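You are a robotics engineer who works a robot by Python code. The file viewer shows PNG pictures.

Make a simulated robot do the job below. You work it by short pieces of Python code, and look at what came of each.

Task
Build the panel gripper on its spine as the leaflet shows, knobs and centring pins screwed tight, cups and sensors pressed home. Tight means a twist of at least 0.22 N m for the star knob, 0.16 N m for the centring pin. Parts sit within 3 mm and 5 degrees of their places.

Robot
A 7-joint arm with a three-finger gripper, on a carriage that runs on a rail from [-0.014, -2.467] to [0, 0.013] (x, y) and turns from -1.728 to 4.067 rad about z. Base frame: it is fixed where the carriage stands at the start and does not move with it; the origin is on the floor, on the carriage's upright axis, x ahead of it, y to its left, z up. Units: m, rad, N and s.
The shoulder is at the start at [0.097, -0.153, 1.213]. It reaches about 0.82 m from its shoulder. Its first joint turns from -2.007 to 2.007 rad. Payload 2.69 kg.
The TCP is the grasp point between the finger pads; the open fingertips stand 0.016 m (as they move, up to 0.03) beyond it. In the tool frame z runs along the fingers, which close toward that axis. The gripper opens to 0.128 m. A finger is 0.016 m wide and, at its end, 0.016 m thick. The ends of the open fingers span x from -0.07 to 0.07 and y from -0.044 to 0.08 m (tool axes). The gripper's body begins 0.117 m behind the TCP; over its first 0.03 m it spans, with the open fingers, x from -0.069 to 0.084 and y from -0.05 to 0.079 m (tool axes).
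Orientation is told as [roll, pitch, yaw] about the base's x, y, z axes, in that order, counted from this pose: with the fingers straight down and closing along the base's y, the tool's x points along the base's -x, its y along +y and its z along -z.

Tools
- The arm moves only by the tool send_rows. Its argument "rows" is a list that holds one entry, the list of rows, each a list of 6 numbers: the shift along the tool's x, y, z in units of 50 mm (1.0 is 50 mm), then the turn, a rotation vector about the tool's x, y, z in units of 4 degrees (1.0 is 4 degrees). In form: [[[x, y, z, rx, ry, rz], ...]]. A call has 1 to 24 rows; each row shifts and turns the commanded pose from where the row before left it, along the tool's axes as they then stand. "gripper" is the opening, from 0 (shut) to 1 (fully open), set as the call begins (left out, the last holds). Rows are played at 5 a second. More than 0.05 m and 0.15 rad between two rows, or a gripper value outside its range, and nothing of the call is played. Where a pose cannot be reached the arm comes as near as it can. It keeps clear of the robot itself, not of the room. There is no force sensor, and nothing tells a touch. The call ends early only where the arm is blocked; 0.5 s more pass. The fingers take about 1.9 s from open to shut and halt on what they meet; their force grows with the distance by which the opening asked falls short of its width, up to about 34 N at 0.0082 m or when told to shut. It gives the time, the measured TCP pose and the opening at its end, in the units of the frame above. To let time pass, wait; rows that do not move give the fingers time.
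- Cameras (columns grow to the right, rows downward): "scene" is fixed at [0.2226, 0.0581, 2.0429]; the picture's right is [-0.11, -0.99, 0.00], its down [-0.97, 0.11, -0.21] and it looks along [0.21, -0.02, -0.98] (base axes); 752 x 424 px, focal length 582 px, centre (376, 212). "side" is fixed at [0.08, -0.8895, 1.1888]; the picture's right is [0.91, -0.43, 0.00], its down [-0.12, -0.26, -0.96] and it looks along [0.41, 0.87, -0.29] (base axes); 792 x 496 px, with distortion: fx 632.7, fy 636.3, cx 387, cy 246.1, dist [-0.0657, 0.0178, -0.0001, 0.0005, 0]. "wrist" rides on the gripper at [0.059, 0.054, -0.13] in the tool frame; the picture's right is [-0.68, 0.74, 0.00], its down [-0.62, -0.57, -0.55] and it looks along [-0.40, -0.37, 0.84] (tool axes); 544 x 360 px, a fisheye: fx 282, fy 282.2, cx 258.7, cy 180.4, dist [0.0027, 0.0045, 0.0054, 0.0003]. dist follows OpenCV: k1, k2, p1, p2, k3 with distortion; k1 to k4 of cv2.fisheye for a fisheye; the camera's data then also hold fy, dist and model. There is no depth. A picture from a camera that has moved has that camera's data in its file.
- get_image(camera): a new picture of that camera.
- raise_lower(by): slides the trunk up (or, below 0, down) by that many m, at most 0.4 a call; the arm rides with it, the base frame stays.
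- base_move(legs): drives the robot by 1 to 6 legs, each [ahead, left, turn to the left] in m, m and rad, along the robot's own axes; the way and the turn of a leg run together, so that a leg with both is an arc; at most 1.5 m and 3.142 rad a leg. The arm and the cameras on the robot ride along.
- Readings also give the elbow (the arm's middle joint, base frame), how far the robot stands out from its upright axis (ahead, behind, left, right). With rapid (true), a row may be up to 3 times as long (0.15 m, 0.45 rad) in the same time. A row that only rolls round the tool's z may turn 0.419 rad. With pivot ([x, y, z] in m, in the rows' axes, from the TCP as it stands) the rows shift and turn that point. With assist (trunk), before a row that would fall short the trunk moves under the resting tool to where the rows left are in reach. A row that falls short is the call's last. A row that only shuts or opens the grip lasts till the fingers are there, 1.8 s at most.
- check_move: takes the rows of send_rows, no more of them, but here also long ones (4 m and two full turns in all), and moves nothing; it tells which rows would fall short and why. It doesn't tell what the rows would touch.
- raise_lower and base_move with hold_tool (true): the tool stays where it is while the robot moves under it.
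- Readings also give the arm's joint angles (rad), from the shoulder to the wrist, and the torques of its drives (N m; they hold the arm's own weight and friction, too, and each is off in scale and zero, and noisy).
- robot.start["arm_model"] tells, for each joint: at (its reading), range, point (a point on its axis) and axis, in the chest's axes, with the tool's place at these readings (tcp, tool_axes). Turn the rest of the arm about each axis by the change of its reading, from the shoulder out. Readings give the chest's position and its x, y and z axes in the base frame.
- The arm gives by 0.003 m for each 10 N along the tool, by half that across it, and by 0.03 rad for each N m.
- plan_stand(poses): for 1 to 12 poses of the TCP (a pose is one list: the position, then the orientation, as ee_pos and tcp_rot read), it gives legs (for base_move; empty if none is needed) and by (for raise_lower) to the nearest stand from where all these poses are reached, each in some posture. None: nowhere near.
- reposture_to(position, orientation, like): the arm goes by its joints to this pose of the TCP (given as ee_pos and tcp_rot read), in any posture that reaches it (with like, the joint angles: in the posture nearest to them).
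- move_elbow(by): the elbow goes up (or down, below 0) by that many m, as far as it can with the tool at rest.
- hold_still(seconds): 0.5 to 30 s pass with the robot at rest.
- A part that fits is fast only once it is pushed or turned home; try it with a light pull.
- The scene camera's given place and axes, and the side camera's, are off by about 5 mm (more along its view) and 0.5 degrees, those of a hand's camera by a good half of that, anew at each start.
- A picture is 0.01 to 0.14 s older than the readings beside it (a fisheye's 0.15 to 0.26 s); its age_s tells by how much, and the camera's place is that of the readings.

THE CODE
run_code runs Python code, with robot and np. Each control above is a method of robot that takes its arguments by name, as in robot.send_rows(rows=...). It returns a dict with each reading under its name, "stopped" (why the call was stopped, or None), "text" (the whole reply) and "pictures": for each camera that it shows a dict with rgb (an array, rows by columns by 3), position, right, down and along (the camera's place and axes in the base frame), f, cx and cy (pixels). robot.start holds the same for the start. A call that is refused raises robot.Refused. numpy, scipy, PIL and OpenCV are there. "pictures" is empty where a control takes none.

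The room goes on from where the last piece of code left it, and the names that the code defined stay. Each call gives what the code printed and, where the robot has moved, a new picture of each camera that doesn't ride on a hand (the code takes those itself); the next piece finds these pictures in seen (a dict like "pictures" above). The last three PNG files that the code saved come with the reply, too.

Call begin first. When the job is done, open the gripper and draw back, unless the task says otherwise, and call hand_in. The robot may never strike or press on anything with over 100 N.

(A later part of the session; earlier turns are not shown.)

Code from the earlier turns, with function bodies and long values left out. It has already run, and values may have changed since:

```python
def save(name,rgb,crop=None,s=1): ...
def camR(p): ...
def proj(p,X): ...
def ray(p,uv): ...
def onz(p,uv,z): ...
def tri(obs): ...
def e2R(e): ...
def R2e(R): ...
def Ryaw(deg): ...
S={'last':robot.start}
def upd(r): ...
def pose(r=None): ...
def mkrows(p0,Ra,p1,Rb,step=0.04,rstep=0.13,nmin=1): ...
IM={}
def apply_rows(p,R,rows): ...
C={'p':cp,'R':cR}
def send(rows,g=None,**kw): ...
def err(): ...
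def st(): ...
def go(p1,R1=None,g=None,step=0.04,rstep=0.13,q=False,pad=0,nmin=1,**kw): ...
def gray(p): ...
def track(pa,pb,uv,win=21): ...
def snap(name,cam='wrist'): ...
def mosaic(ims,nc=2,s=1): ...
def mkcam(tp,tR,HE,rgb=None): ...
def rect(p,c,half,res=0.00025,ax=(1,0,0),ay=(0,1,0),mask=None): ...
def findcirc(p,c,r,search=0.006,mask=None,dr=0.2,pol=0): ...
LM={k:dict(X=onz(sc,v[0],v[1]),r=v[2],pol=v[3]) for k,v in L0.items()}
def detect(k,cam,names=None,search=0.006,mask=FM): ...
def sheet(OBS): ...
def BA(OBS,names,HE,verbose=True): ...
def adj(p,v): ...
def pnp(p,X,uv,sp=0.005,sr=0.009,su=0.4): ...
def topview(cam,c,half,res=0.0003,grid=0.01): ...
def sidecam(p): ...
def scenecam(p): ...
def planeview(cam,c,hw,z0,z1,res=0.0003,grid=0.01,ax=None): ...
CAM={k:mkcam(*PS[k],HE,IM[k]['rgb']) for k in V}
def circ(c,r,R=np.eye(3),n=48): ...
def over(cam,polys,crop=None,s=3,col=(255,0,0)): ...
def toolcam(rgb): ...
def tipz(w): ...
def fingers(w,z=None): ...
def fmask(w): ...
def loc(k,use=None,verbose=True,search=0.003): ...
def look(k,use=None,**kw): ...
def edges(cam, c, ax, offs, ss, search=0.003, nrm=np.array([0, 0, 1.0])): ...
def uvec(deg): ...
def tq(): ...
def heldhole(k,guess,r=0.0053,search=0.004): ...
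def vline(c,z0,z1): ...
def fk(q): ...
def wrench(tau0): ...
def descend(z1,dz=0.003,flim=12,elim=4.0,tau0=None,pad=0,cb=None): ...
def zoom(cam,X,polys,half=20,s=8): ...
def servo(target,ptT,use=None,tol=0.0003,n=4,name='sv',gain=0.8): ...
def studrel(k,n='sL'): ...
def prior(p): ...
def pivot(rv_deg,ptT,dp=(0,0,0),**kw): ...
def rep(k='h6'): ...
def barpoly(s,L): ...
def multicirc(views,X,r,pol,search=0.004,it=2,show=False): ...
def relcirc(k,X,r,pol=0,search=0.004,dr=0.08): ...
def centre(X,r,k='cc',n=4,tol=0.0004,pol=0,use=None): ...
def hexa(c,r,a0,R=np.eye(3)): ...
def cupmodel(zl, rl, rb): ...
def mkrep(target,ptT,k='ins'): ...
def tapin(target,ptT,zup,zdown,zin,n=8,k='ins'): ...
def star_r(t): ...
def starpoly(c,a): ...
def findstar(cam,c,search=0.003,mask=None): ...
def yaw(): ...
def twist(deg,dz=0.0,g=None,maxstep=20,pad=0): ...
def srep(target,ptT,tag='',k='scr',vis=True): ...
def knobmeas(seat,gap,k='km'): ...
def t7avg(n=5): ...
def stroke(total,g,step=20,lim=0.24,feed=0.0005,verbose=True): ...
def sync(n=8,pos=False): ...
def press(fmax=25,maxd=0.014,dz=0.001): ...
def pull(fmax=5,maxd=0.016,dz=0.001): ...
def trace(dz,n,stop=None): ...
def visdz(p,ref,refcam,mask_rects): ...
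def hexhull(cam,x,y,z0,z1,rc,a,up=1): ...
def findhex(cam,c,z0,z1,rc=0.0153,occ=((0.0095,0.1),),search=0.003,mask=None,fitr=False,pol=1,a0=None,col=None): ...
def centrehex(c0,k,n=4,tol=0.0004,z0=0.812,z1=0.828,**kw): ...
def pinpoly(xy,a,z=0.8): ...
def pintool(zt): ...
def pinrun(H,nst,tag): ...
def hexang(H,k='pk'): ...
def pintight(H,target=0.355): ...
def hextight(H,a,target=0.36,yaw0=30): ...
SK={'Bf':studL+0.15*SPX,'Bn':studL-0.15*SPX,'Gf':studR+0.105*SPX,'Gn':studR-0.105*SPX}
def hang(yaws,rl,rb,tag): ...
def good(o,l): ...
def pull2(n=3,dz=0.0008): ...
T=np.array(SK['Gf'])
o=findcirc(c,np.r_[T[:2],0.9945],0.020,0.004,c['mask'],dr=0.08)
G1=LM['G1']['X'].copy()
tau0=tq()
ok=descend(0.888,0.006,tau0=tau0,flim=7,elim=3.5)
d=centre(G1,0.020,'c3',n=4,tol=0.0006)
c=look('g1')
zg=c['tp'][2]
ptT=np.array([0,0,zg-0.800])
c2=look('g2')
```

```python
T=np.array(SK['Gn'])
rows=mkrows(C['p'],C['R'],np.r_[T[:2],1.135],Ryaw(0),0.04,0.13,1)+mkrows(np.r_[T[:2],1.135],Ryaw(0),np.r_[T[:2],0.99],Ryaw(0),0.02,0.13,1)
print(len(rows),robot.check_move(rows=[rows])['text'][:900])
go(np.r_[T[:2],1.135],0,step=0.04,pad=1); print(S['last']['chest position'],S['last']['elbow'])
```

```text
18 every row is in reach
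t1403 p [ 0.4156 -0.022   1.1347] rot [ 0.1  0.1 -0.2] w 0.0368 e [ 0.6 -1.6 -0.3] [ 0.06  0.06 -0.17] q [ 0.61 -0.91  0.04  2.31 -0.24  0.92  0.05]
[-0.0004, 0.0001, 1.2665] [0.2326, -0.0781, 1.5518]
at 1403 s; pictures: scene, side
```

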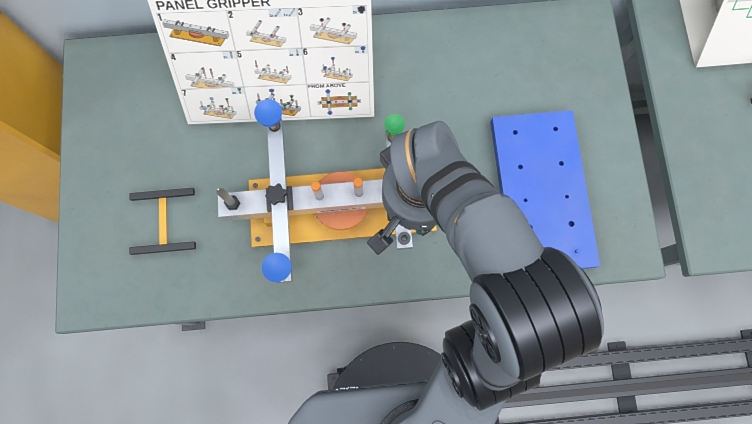

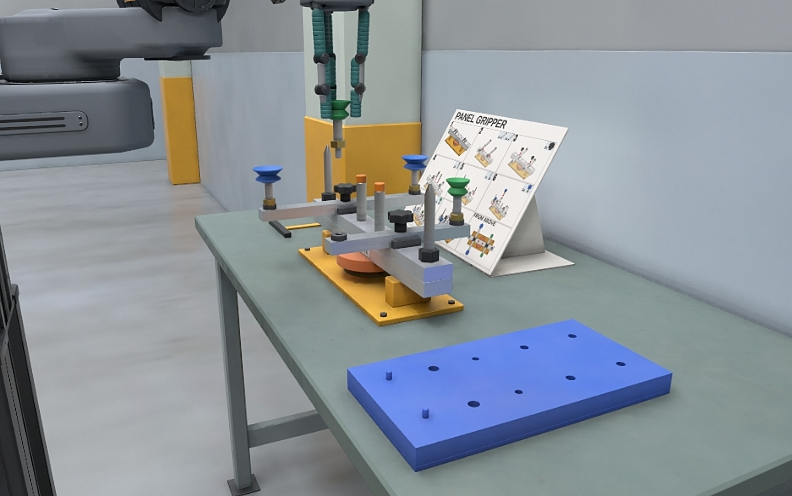

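```python
ptT[:2]=[-0.0003,-0.0002]
Xs=[]
for z in (1.08,1.058):
    go(np.r_[T[:2],z],q=True,step=0.02,pad=2)
    k='s%d'%(z*1000); c=look(k)
    o=findcirc(c,np.r_[T[:2],0.9242],0.013,mask=c['mask']); 
    if o: print(o['X'],o['r'],o['rms'],o['frac']); Xs.append(o['X'])
save('a.png',over(c,[circ(np.r_[T[:2],0.928],0.0056),circ(np.r_[T[:2],0.9242],0.013)],s=2))
assert Xs and np.linalg.norm(np.mean(Xs,0)[:2]-T[:2])<0.0015
go(np.r_[T[:2],1.025],step=0.01,pad=2)
c=servo(T,ptT,n=4,gain=0.6,tol=0.0005)
tau0=tq()
ok=descend(1.010,0.002,tau0=tau0,flim=7,elim=3.0,cb=mkrep(T,ptT)); st()
snap('sd','side'); sc=sidecam(IM['sd']); uv=proj(sc,T)[0]; cr=(int(uv[0])-40,int(uv[1])-70,int(uv[0])+40,int(uv[1])+25)
save('b.png',over(sc,[],crop=cr,s=7))
```

```text
s1080 tcp [ 0.4178 -0.0203  1.08  ] rot [-0.06  0.03 -0.09] d_cmd [2.7 0.1 0. ] ['s1', 's2'] [0.2 0.2]
[ 0.4151 -0.0207  0.9242] 0.013048957435791672 0.29323489658375906 1.0
s1058 tcp [ 0.4166 -0.0228  1.057 ] rot [-0.09  0.03 -0.08] d_cmd [ 1.5 -2.4 -1. ] ['s1', 's2'] [0.2 0.1]
[ 0.4149 -0.0209  0.9242] 0.013047046558885611 0.4051537033990494 1.0
t1406 p [ 0.4166 -0.022   1.0257] rot [-0.1  0.  -0.2] w 0.0368 e [ 1.6 -1.6  0.7] [-0.06  0.   -0.17] q [ 0.76 -1.1   0.43  2.39 -0.1   0.37  0.26]
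  servo [-2.12  1.97  0.  ] z 0.9363 [-0.07  0.02 -0.05]
  servo [-1.27  0.69  0.  ] z 0.9365 [-0.04 -0.04 -0.05]
  servo [-0.02  0.25  0.  ] z 0.9358 [-0.08  0.02 -0.09]
z 1.0230 e [1.1 0.4 0.6] a [-0.1  0.  -0.2] F [-0.8 -0.1  3.7] Mz 0.06 w 0.0368
      rel [0.06 0.49 6.38]
z 1.0210 e [ 0.5 -0.1  0.3] a [-0.1  0.  -0.2] F [-0.1 -0.2  0.1] Mz -0.01 w 0.0368
      rel [-0.07  0.76  4.69]
z 1.0190 e [0.8 0.2 2.4] a [-0.1  0.  -0.2] F [-0.4 -0.4  1.6] Mz 0.06 w 0.0368
      rel [-0.36  0.58  4.17]
z 1.0170 e [1.8 1.4 1.6] a [-0.1  0.1 -0.2] F [ 0.2 -0.8 -0.9] Mz -0.01 w 0.0368
      rel [-0.06  0.87  1.33]
z 1.0150 e [0.1 0.1 2. ] a [-0.1  0.  -0.2] F [-0.  -0.8  0.4] Mz 0.01 w 0.0368
      rel [-0.76  1.66  1.28]
z 1.0130 e [0.3 0.5 2.2] a [-0.3 -0.2 -0.1] F [ 1.  -2.4  5.7] Mz 0.01 w 0.0368
      rel [-1.2   0.76 -0.43]
z 1.0110 e [ 0.7 -0.9  4.4] a [-0.3 -0.3 -0.2] F [ 1.6 -2.6  6.7] Mz 0.02 w 0.0368
      rel [-0.6   0.   -2.35]
contact
t1411 p [ 0.4137 -0.0198  1.0154] rot [-0.3 -0.3 -0.2] w 0.0368 e [ 0.7 -0.9  4.4] [-0.29 -0.34 -0.23] q [ 0.79 -1.16  0.46  2.39 -0.11  0.33  0.31]
at 1411 s; pictures: scene, side, a.png, b.png
```

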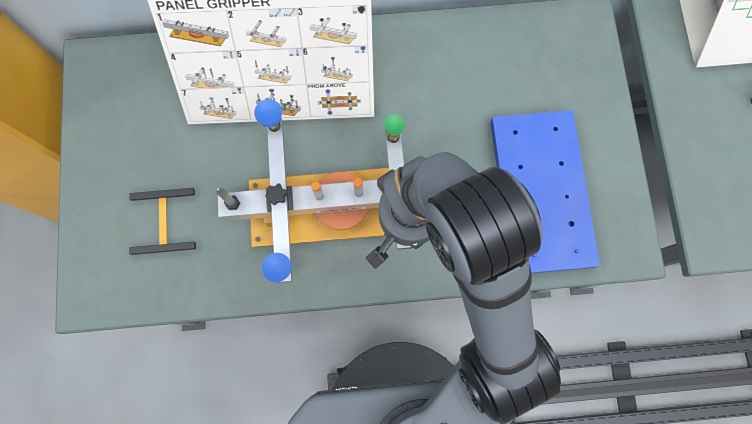

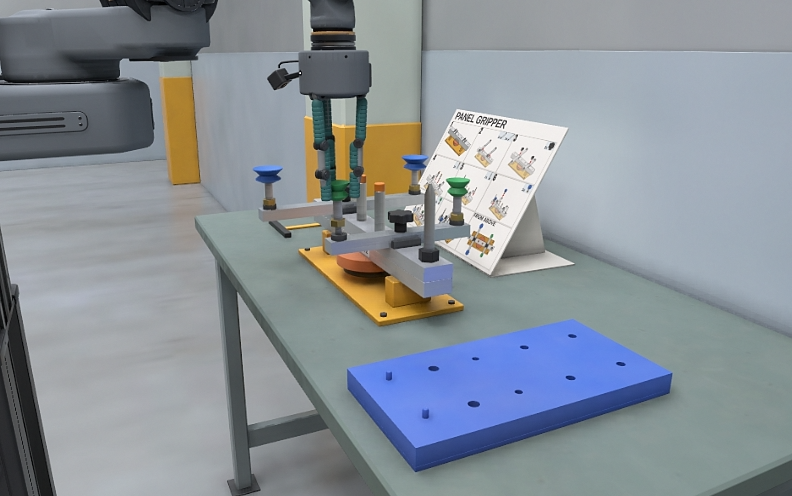

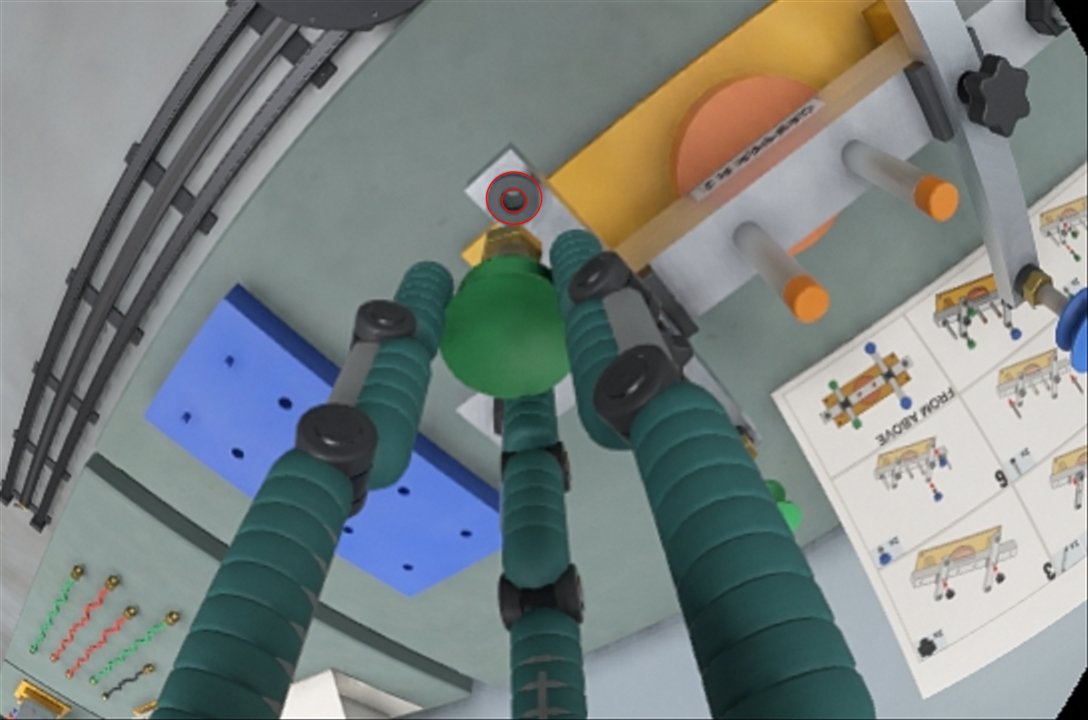

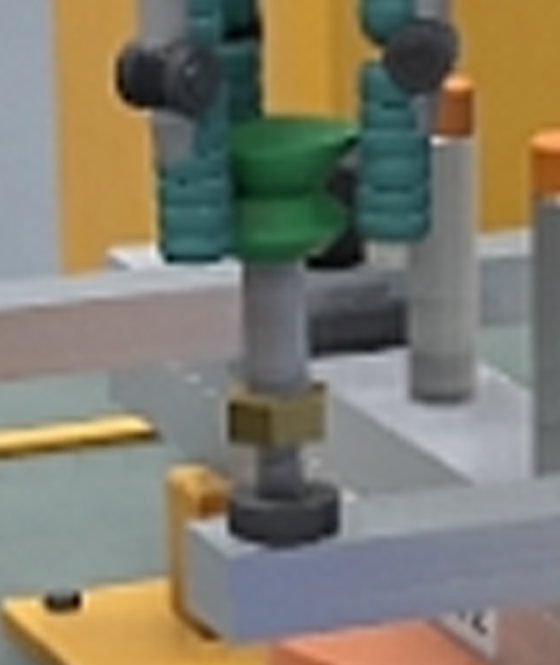

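```python
go(C['p']+[0.0008,-0.0012,0.004],q=True,pad=1); print(wrench(tau0).round(1)); mkrep(T,ptT)()
ok=descend(1.008,0.0015,tau0=tau0,flim=7,elim=3.5,cb=mkrep(T,ptT)); st()
```

```text
[-0.2  0.8 -0.6  0. ]
      rel [-1.14 -0.38 -1.55]
z 1.0135 e [-0.6 -0.9  0.9] a [-0.1  0.  -0.1] F [-0.1 -0.   1.5] Mz 0.06 w 0.0368
      rel [-0.78 -0.75 -1.8 ]
z 1.0120 e [ 0.8 -0.3  1.9] a [ 0.1 -0.  -0.1] F [0.5 0.1 0.9] Mz -0.01 w 0.0368
      rel [ 0.   -0.61 -2.65]
z 1.0105 e [1.2 1.  1.4] a [-0.1  0.  -0.1] F [0.2 0.7 0.6] Mz 0.02 w 0.0368
      rel [ 0.19 -0.33 -4.82]
z 1.0090 e [ 0.5 -0.1  2.1] a [-0.1  0.  -0.1] F [-0.3  1.   0.8] Mz 0.03 w 0.0368
      rel [ 0.02 -0.47 -5.3 ]
z 1.0080 e [0.7 1.  2.1] a [-0.1  0.1 -0.1] F [-0.8  0.5  1.1] Mz 0.05 w 0.0368
      rel [ 0.28 -0.31 -6.75]
t1414 p [ 0.4145 -0.0191  1.0101] rot [-0.1  0.1 -0.1] w 0.0368 e [0.7 1.  2.1] [-0.06  0.11 -0.11] q [ 0.79 -1.15  0.49  2.38 -0.08  0.32  0.29]
at 1415 s; pictures: scene, side
```

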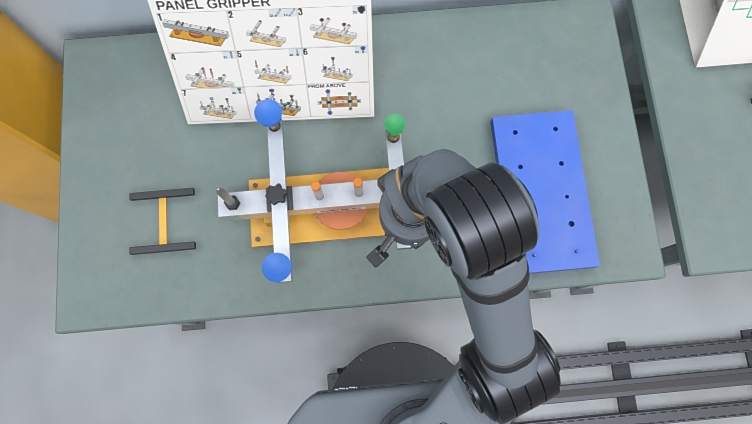

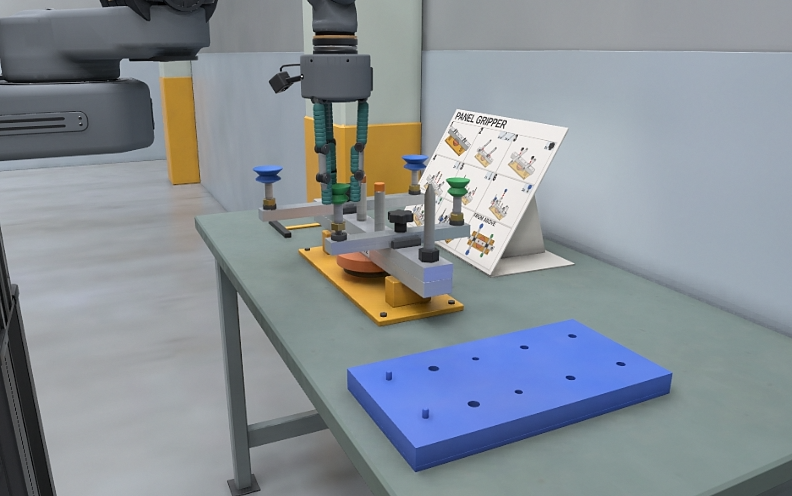

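```python
press(21,maxd=0.02)
c=look('p1'); print((c['tp']+c['tR']@ptT-T)*1000); st()
snap('sd','side'); sc=sidecam(IM['sd']); uv=proj(sc,T)[0]; cr=(int(uv[0])-40,int(uv[1])-70,int(uv[0])+40,int(uv[1])+25)
save('b.png',over(sc,[],crop=cr,s=7))
save('a.png',over(toolcam(c['rgb']),cupmodel(ptT[2]-0.0827,0.020,0.0165),crop=(140,60,380,300),s=3))
```

```text
cz 1.0070 z 1.0065 ez -0.5 F [-0.6  0.6  0. ] w 0.0368
  cz 1.0060 z 1.0065 ez 0.5 F [-0.4 -0.2  0.2] w 0.0368
  cz 1.0050 z 1.0058 ez 0.8 F [ 0.1  0.2 -0.7] w 0.0368
  cz 1.0040 z 1.0053 ez 1.3 F [-0.4  0.8 -0.2] w 0.0368
  cz 1.0030 z 1.0046 ez 1.6 F [-0.5  0.2  0.2] w 0.0368
  cz 1.0020 z 1.0030 ez 1.0 F [-0.2  0.3 -1.4] w 0.0368
  cz 1.0010 z 1.0014 ez 0.4 F [ 0.2 -0.4 -1.9] w 0.0368
  cz 1.0000 z 1.0014 ez 1.4 F [-0.5  0.9  1. ] w 0.0368
  cz 0.9990 z 1.0014 ez 2.4 F [-0.3 -1.6  4.5] w 0.0368
  cz 0.9980 z 1.0014 ez 3.4 F [ 0.2 -2.5  9.6] w 0.0368
  cz 0.9970 z 1.0014 ez 4.4 F [ 0.9 -4.2 10.7] w 0.0368
  cz 0.9960 z 1.0014 ez 5.4 F [-0.2 -1.9 14.5] w 0.0368
  cz 0.9950 z 1.0014 ez 6.4 F [ 2.5 -5.7 17.6] w 0.0368
  cz 0.9940 z 1.0014 ez 7.4 F [ 1.8 -3.1 20.7] w 0.0368
  cz 0.9930 z 1.0013 ez 8.3 F [ 1.3 -2.1 23. ] w 0.0368
p1 tcp [ 0.4156 -0.0212  1.0013] rot [ 0.13  0.08 -0.04] d_cmd [ 1.8 -1.1  8.3] ['s2'] [0.]
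[  0.7756  -0.7435 -15.8785]
t1421 p [ 0.4151 -0.0206  1.0013] rot [0.2 0.1 0. ] w 0.0368 e [ 1.3 -0.5  8.3] [ 0.17  0.11 -0.  ] q [ 0.8  -1.15  0.52  2.38 -0.06  0.28  0.27]
at 1421 s; pictures: scene, side, b.png, a.png
```

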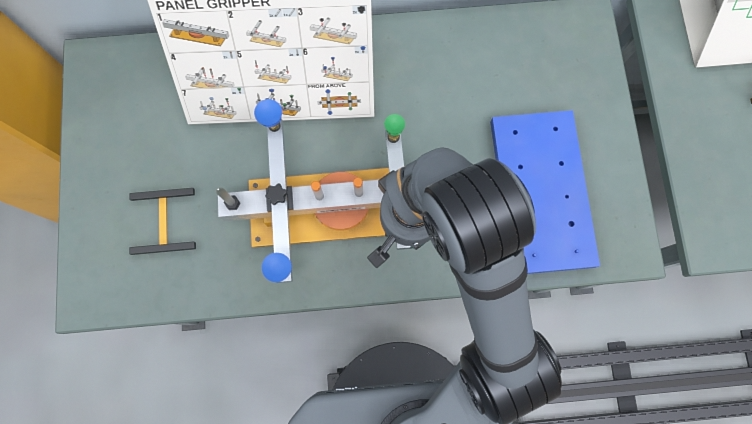

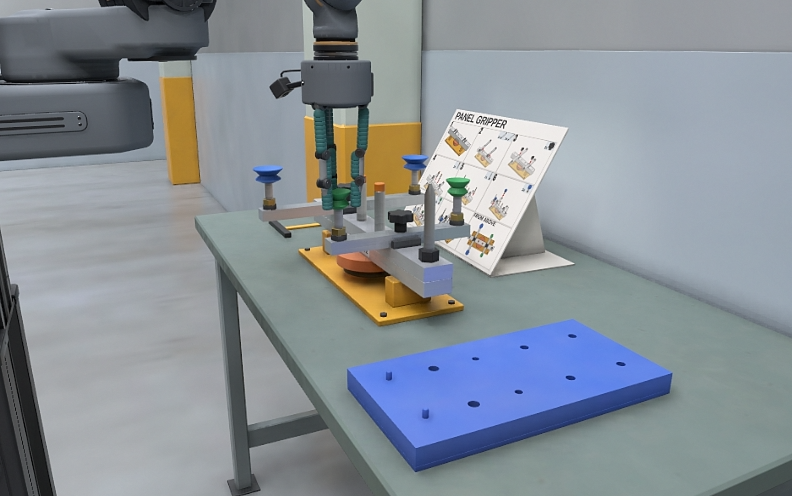

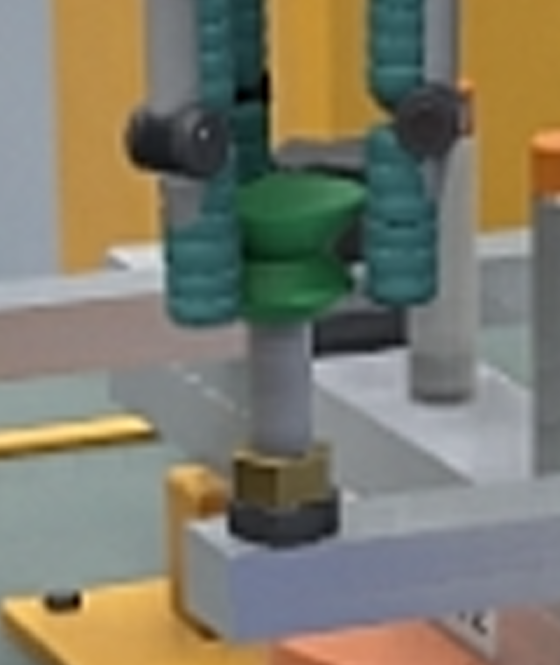

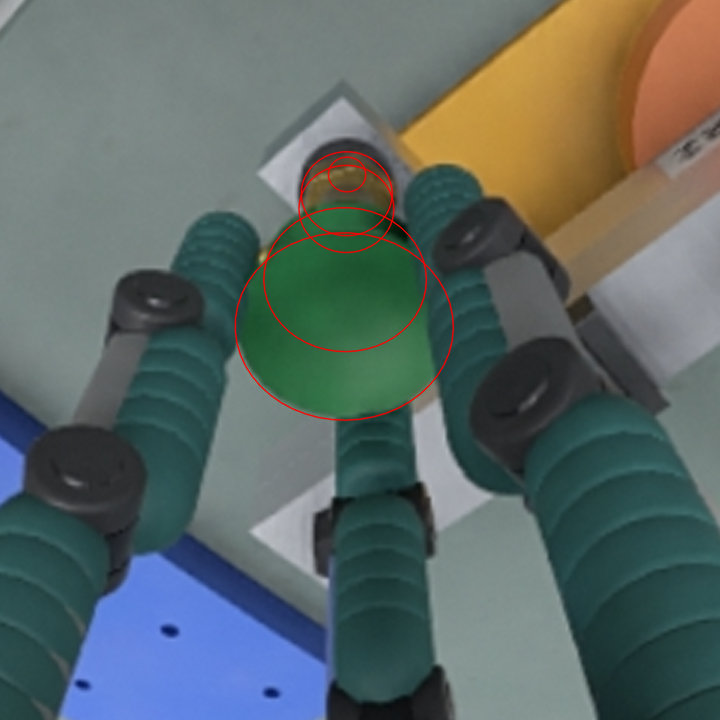

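```python
go(np.r_[C['p'][:2],0.9995],step=0.003,q=True,pad=1); print(wrench(tau0).round(1))
pull2(5)
press(16,maxd=0.014)
go(np.r_[C['p'][:2],0.9995],step=0.003,q=True,pad=1); print(wrench(tau0).round(1))
```

```text
[ 0.4 -4.1  1.  -0. ]
  up cz 1.0003 z 1.0014 ez 1.1 F [ 2.1 -4.7 -4.3]
  cz 0.9993 z 1.0014 ez 2.1 F [ 0.  -2.   0.6] w 0.0368
  cz 0.9983 z 1.0014 ez 3.1 F [-0.1 -3.   5.6] w 0.0368
  cz 0.9973 z 1.0014 ez 4.1 F [ 2.1 -5.3  7.1] w 0.0368
  cz 0.9963 z 1.0013 ez 5.0 F [ 2.4 -5.1 10.8] w 0.0368
  cz 0.9953 z 1.0013 ez 6.0 F [ 2.3 -5.5 16.9] w 0.0368
[ 1.4 -2.2  5.4 -0. ]
at 1425 s; pictures: scene, side
```

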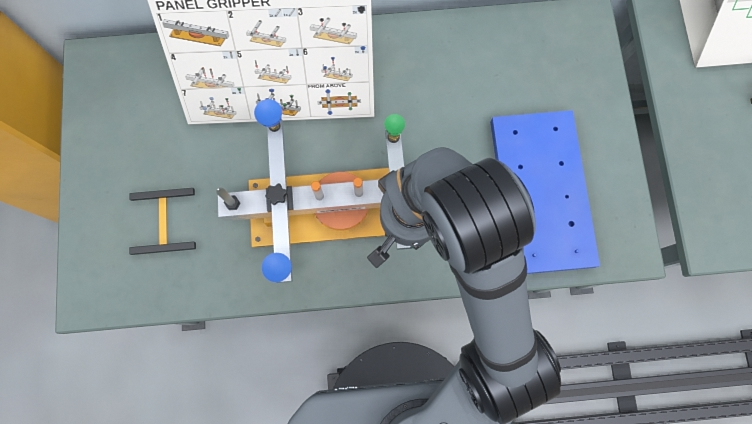

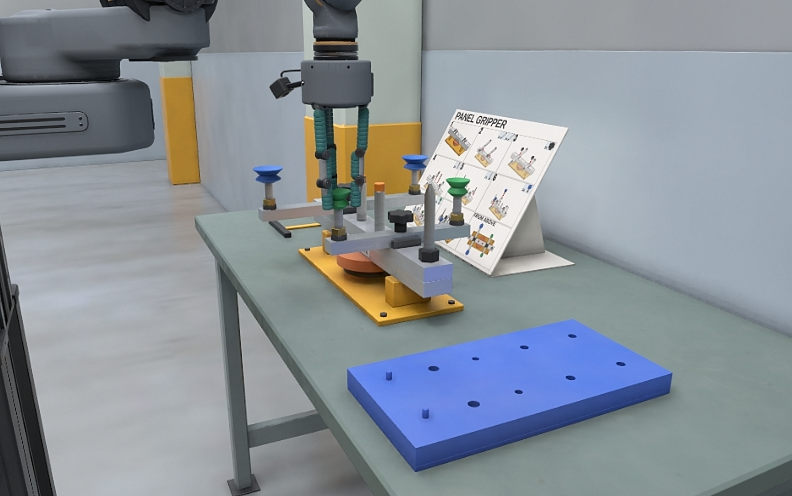

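```python
for z in (1.0003,1.0011,1.0019):
    go(np.r_[C['p'][:2],z],q=True,pad=1); W=[]
    for i in range(3):
        send([[0]*6]); W.append(wrench(tau0))
    print(z,S['last']['ee_pos'][2],np.mean(W,0).round(1))
    if np.mean(W,0)[2]<-4.5: break
press(17,maxd=0.014)
go(np.r_[C['p'][:2]+[0.0005,-0.001],0.9995],step=0.003,q=True,pad=1); print(wrench(tau0).round(1))
```

```text
1.0003 1.0014 [ 1.9 -1.1  0.5 -0. ]
1.0011 1.0013 [ 2.  -1.1  0.6 -0. ]
1.0019 1.0013 [ 2.2 -1.1 -2.2 -0. ]
  cz 1.0009 z 1.0013 ez 0.4 F [ 1.4  1.5 -1.6] w 0.0368
  cz 0.9999 z 1.0013 ez 1.4 F [ 3.2 -1.   1.3] w 0.0368
  cz 0.9989 z 1.0013 ez 2.4 F [ 3.  -1.8  5. ] w 0.0368
  cz 0.9979 z 1.0013 ez 3.4 F [ 1.8 -1.9  6.7] w 0.0368
  cz 0.9969 z 1.0013 ez 4.4 F [ 3.7 -4.4 10.6] w 0.0368
  cz 0.9959 z 1.0013 ez 5.4 F [ 2.4 -2.1 15.3] w 0.0368
  cz 0.9949 z 1.0013 ez 6.4 F [ 3.2 -4.  17.2] w 0.0368
[ 0.4  2.   1.8 -0. ]
at 1432 s; pictures: scene, side
```

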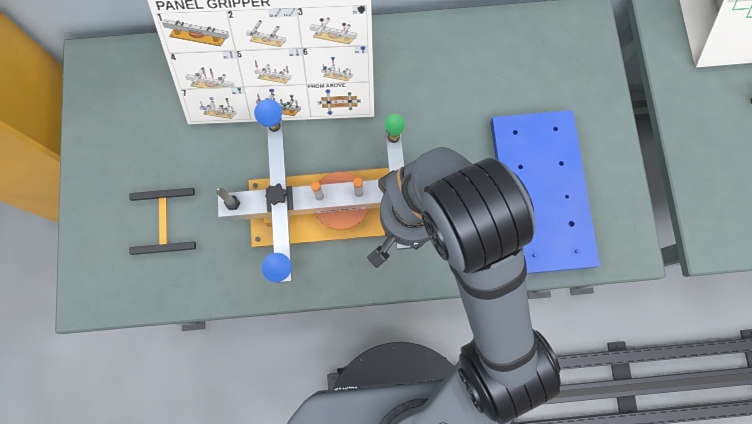

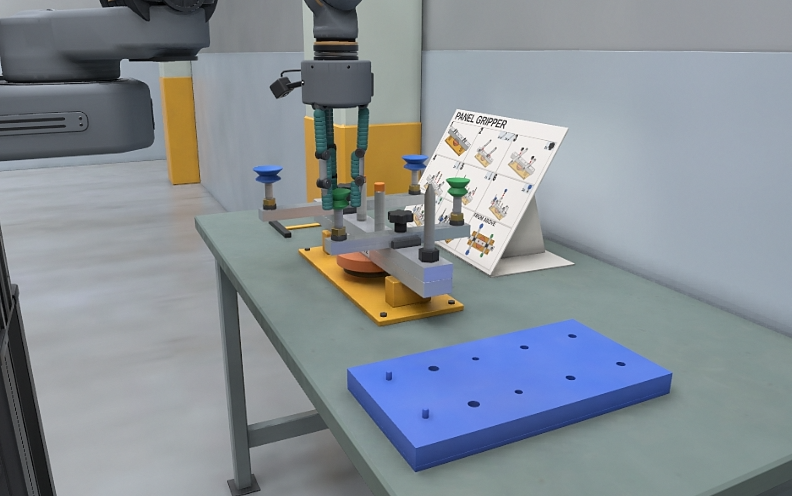

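```python
held=False
for z in (1.0015,1.0022,1.0028,1.0034):
    go(np.r_[C['p'][:2],z],q=True,pad=1); W=[]
    for i in range(3):
        send([[0]*6]); W.append(wrench(tau0))
    print(z,S['last']['ee_pos'][2],np.mean(W,0).round(1))
    if np.mean(W,0)[2]<-4.0: held=S['last']['ee_pos'][2]<1.0018; break
print('held',held)
press(17,maxd=0.014)
go(np.r_[C['p'][:2],0.9995],step=0.003,q=True,pad=1); print(wrench(tau0).round(1))
```

```text
1.0015 1.0013 [-1.4  4.  -4.6  0. ]
held True
  cz 1.0005 z 1.0013 ez 0.8 F [-1.4  4.  -0.6] w 0.0368
  cz 0.9995 z 1.0013 ez 1.8 F [1.2 0.3 0.6] w 0.0368
  cz 0.9985 z 1.0013 ez 2.8 F [-0.1  0.2  5.7] w 0.0368
  cz 0.9975 z 1.0013 ez 3.8 F [-0.3  1.3  9.5] w 0.0368
  cz 0.9965 z 1.0013 ez 4.8 F [ 0.   1.2 11.3] w 0.0368
  cz 0.9955 z 1.0013 ez 5.8 F [ 0.2  1.6 14.5] w 0.0368
  cz 0.9945 z 1.0013 ez 6.8 F [-0.   1.5 17.3] w 0.0368
[-0.5  2.   5.5  0. ]
at 1437 s; pictures: scene, side
```

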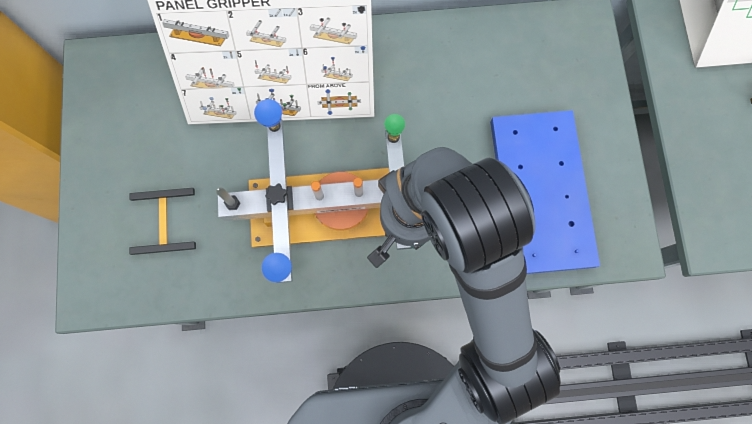

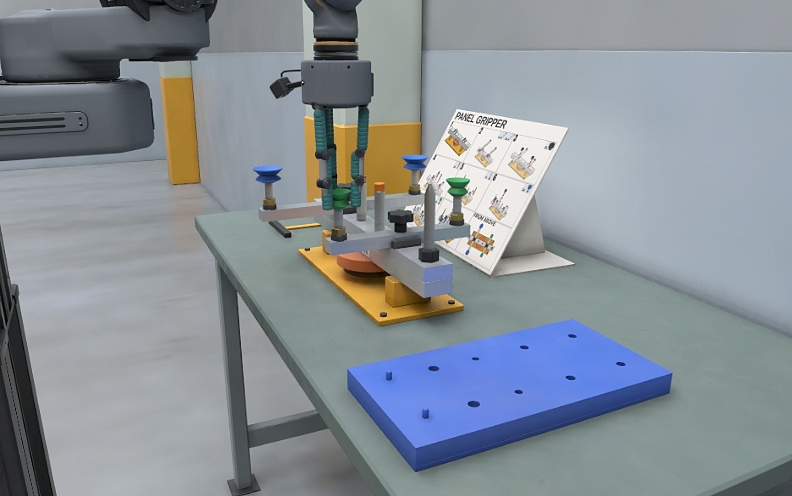

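```python
send([[0]*6]*3,0.34); send([[0]*6]*3,0.5)
go(np.r_[C['p'][:2],1.05],step=0.012,q=True)
go(np.r_[C['p'][:2],1.11],step=0.03,q=True,g=0.8)
V=[]
for i,(x,y,z,yw) in enumerate([(0.47,-0.02,1.11,0),(0.56,-0.05,1.11,0),(0.62,0.10,1.11,-45),(0.60,0.22,1.11,-45),(0.46,0.24,1.11,-45),(0.45,0.12,1.11,-130),(0.56,0.05,1.11,-130)]):
    go([x,y,z],yw,q=True,pad=2); k='f%d'%i; look(k); V.append(k)
def ov(k):
    c=CAM[k]; P=[circ(np.r_[SK[n][:2],0.9945],0.027 if n[0]=='B' else 0.020) for n in ('Bf','Bn','Gf','Gn')]+[circ(LM[n]['X'],0.0088) for n in ('s1','s2')]
    return over(c,P,s=1.5)
save('a.png',np.vstack([np.hstack([ov('f0'),ov('f1')]),np.hstack([ov('f2'),ov('f3')])]))
save('b.png',np.vstack([np.hstack([ov('f4'),ov('f5')]),np.hstack([ov('f6'),ov('f6')*0])]))
```

```text
f0 tcp [ 0.4699 -0.0223  1.1096] rot [ 0.09  0.1  -0.06] d_cmd [-0.1 -2.3 -0.4] ['s1'] [0.]
f1 tcp [ 0.559  -0.0549  1.1107] rot [ 0.08  0.05 -0.07] d_cmd [-1.  -4.9  0.7] [] []
f2 tcp [0.6227 0.1024 1.1102] rot [ -0.02  -0.08 -44.99] d_cmd [2.7 2.4 0.2] ['s1'] [0.1]
f3 tcp [0.6033 0.2195 1.1108] rot [ -0.07  -0.1  -45.01] d_cmd [ 3.3 -0.5  0.8] [] []
f4 tcp [0.4634 0.2399 1.1103] rot [ -0.01  -0.14 -44.95] d_cmd [ 3.4 -0.1  0.3] ['s1', 's2'] [0.1 0.3]
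f5 tcp [0.4511 0.1198 1.1107] rot [   0.15   -0.06 -129.92] d_cmd [ 1.1 -0.2  0.7] ['s1', 's2'] [0.2 0.3]
f6 tcp [0.5617 0.0495 1.1111] rot [   0.1    -0.07 -129.88] d_cmd [ 1.7 -0.5  1.1] [] []
at 1453 s; pictures: scene, side, a.png, b.png
```

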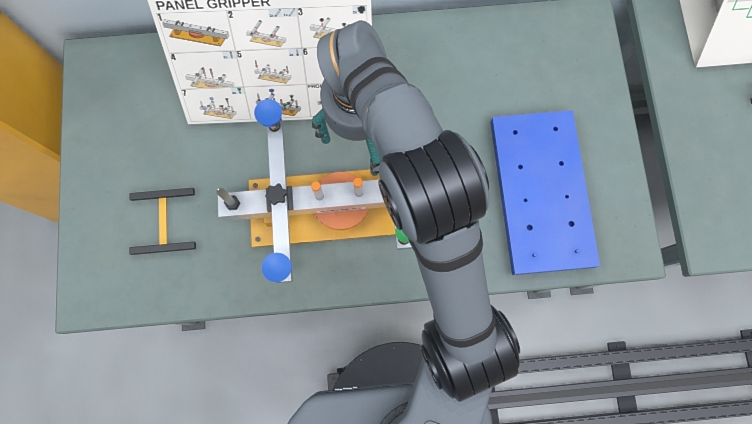

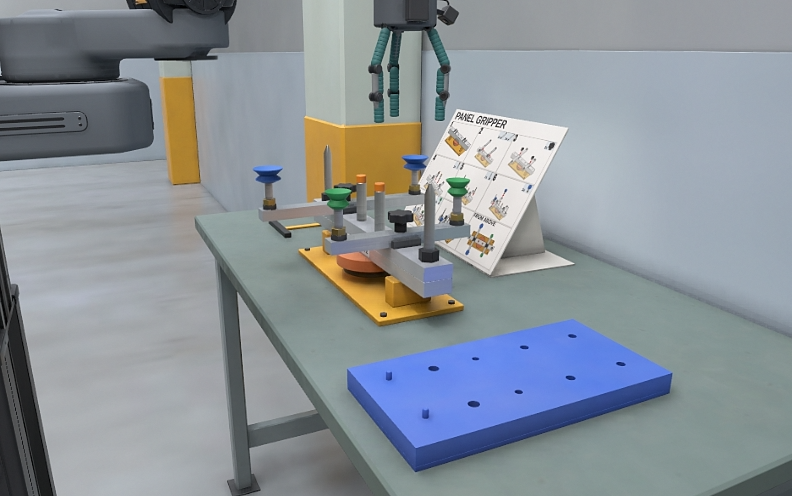

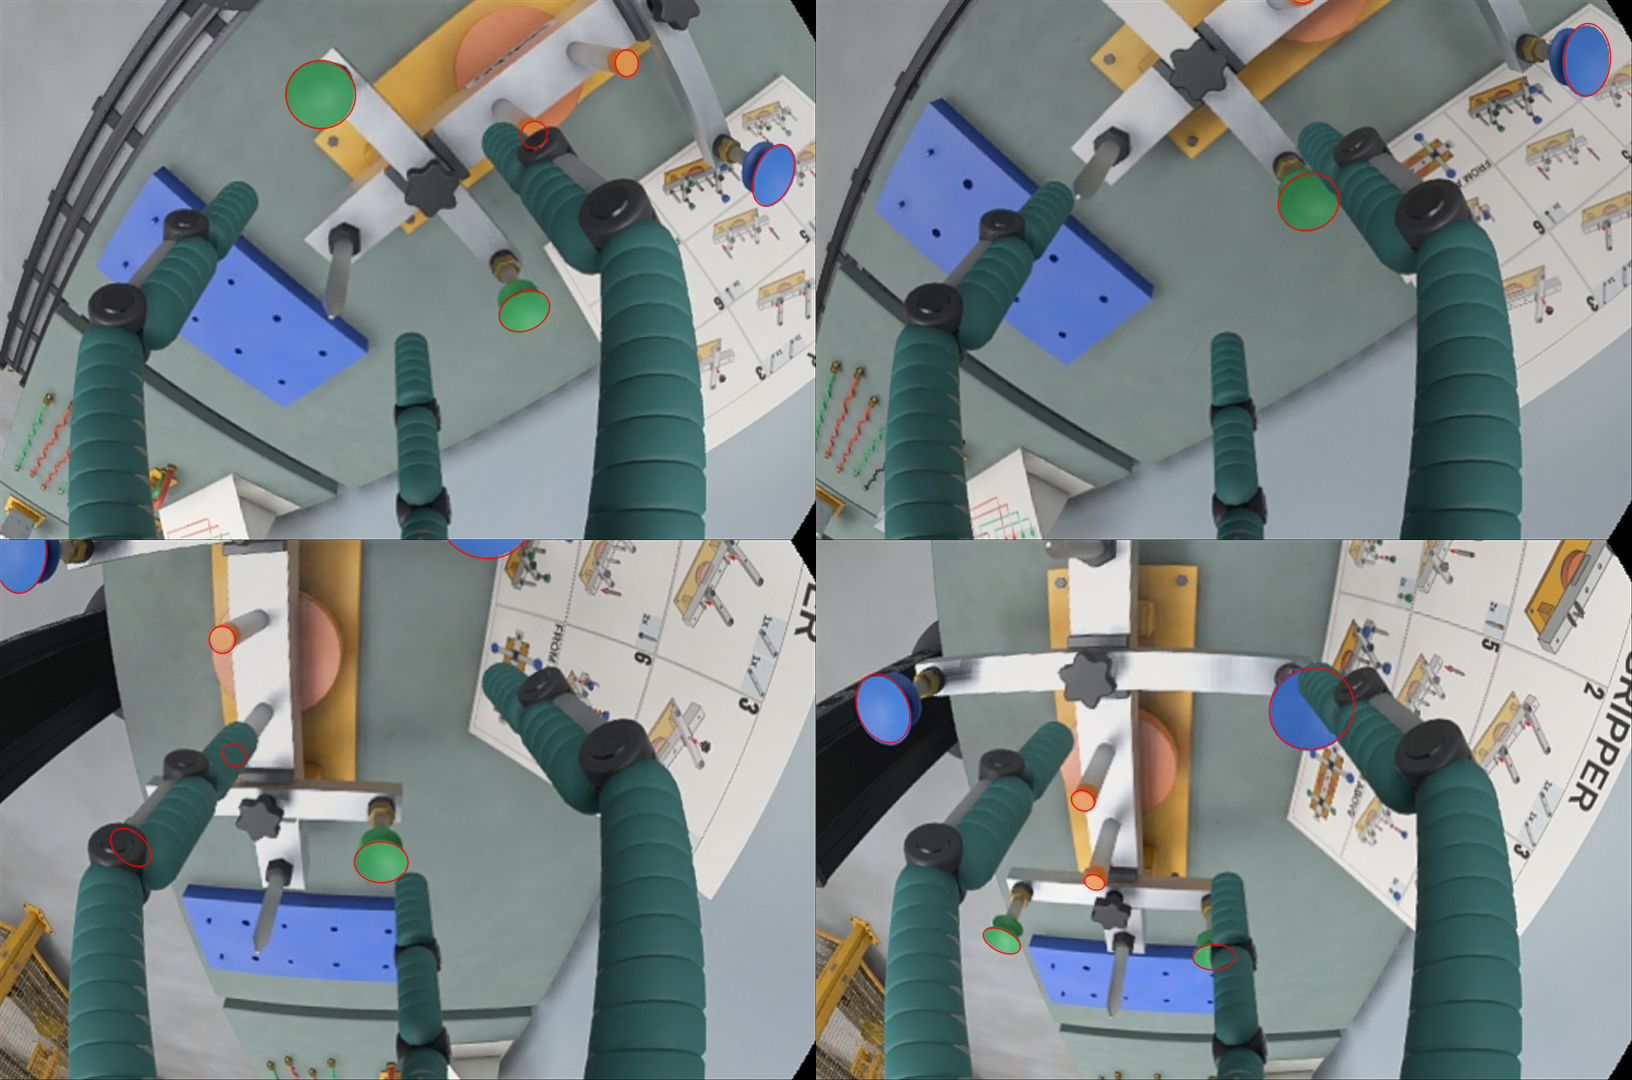

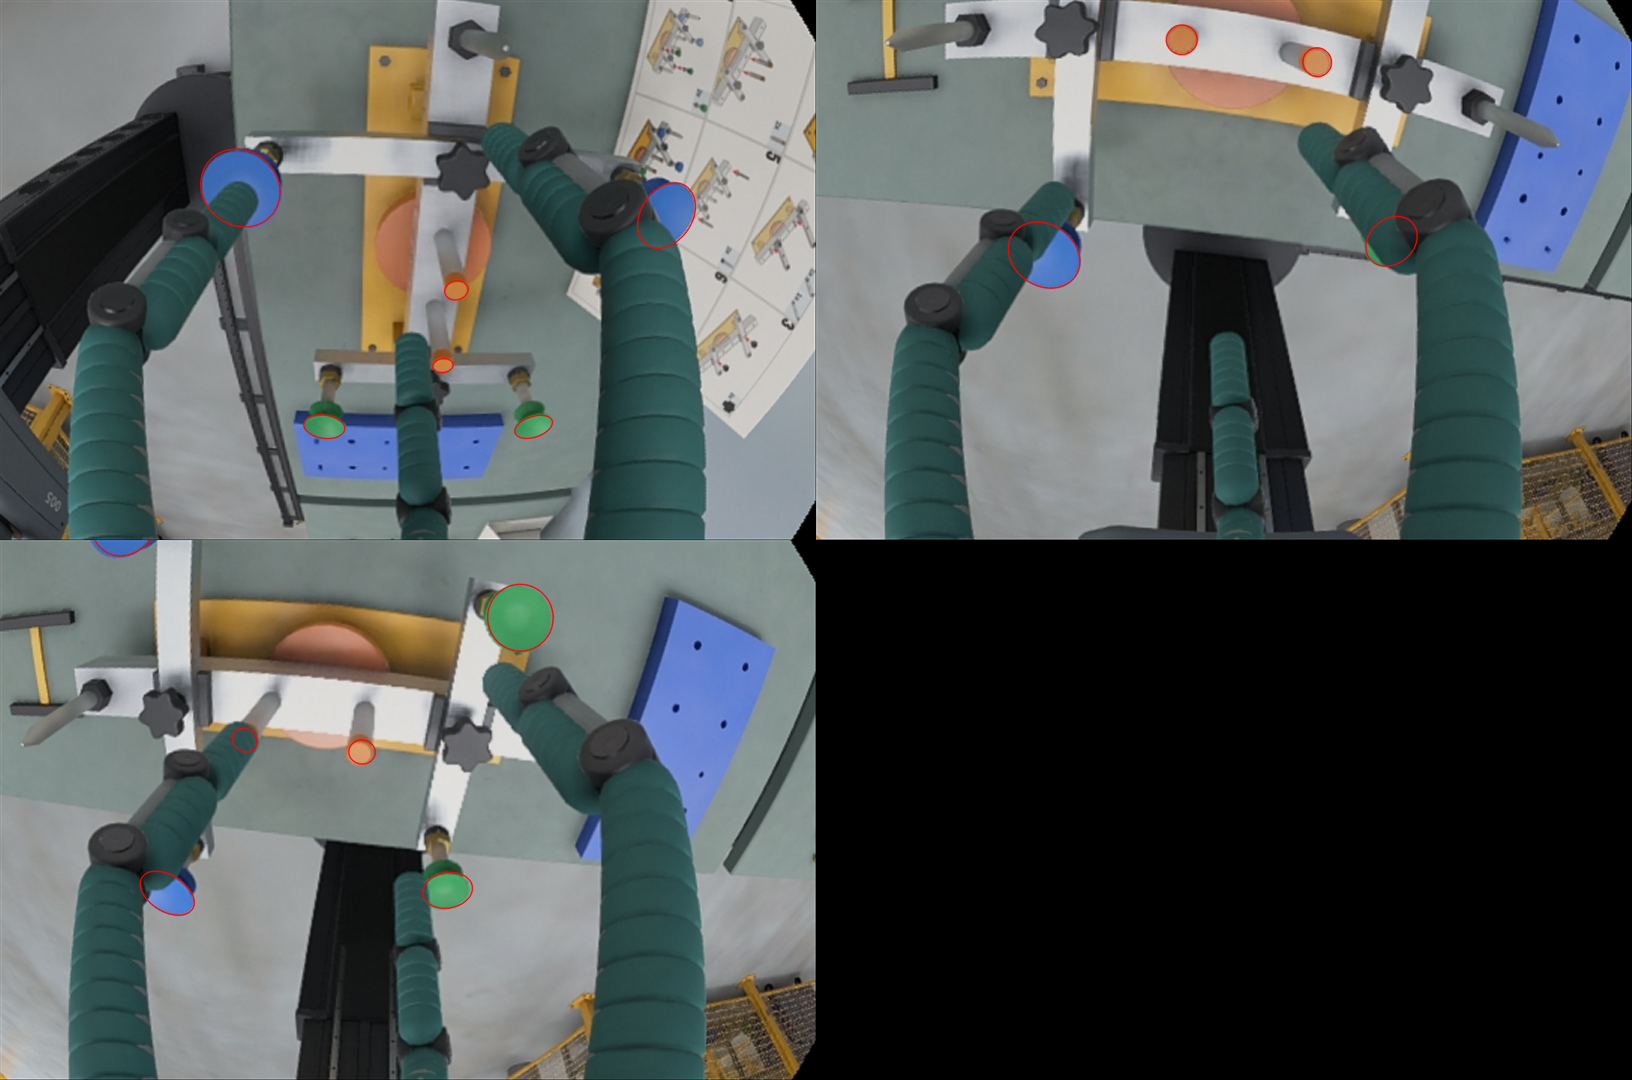

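```python
allv=V+['r1','r2','r3']
for n in ('Bf','Bn','Gf','Gn'):
    r=0.027 if n[0]=='B' else 0.020
    vs=[k for k in allv if not (k=='r1' and n!='Bf') and not (k=='r2' and n[0]=='G') and not (k=='r3' and n=='Gn')]
    try:
        X,e,vis=multicirc(vs,np.r_[SK[n][:2],0.9945],r,0); print(n,X.round(4),'off',((X[:2]-np.array(SK[n][:2]))*1000).round(1),np.round(e,1))
    except Exception as ex: print(n,'fail',ex)
for n in ('s1','s2'):
    X,e,vis=multicirc(V,LM[n]['X'],0.0088,0); print(n,X.round(4),np.round(e,1))
def cropat(c,X,h=22,s=8):
    uv=proj(c,np.array(X))[0]; return over(c,[],crop=(int(uv[0])-h,int(uv[1])-h,int(uv[0])+h,int(uv[1])+h),s=s)
snap('sd','side'); sc=sidecam(IM['sd'])
r1=[cropat(CAM[k],SK[n]) for k,n in (('f1','Bf'),('f3','Bn'),('f2','Gf'),('f6','Gn'))]
r2=[cropat(sc,SK[n]) for n in ('Bf','Bn','Gf','Gn')]
r3=[cropat(sc,X) for X in ([0.5222,0.3142,0.905],[0.5217,0.2191,0.925],[0.52,-0.0209,0.925],[0.5194,-0.1159,0.905])]
save('a.png',np.vstack([np.hstack(r1),np.hstack(r2),np.hstack(r3)]))
save('b.png',over(CAM['s1080'],[],crop=(380,130,544,300),s=5))
go([0.64,0.12,1.12],-20,q=True,pad=1); go([0.64,0.12,1.12],20,q=True,pad=2); c=look('lf')
save('c.png',over(c,[],s=3))
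```

```text
Bf [0.673  0.218  0.9942] off [0.5 0. ] [[-0.9  0.1]
 [ 0.8 -0.7]
 [ 0.4  0.7]]
Bn [0.3729 0.2191 0.9951] off [ 0.7 -1.1] [[-0.  -0.3]
 [-0.3  0.3]]
Gf [ 0.6247 -0.0208  0.9955] off [-0.4  1. ] [[ 0.7 -1.1]
 [-0.1  0.5]
 [ 0.7 -0.5]
 [-0.5  0.1]]
Gn fail Singular matrix
s1 [0.5215 0.1389 0.9826] [[-0.1  0.3]
 [ 0.4  0.1]
 [-0.9 -0.3]
 [ 0.2  0. ]
 [ 0.1 -0.2]]
s2 [0.5207 0.0605 0.9843] [[-0.6 -0.1]
 [ 0.3  0.2]
 [-0.1  0.1]
 [ 0.2 -0.6]]
lf tcp [0.6409 0.1213 1.1204] rot [ 0.01  0.02 20.05] d_cmd [0.9 1.3 0.4] [] []
at 1458 s; pictures: scene, side, a.png, b.png, c.png
```

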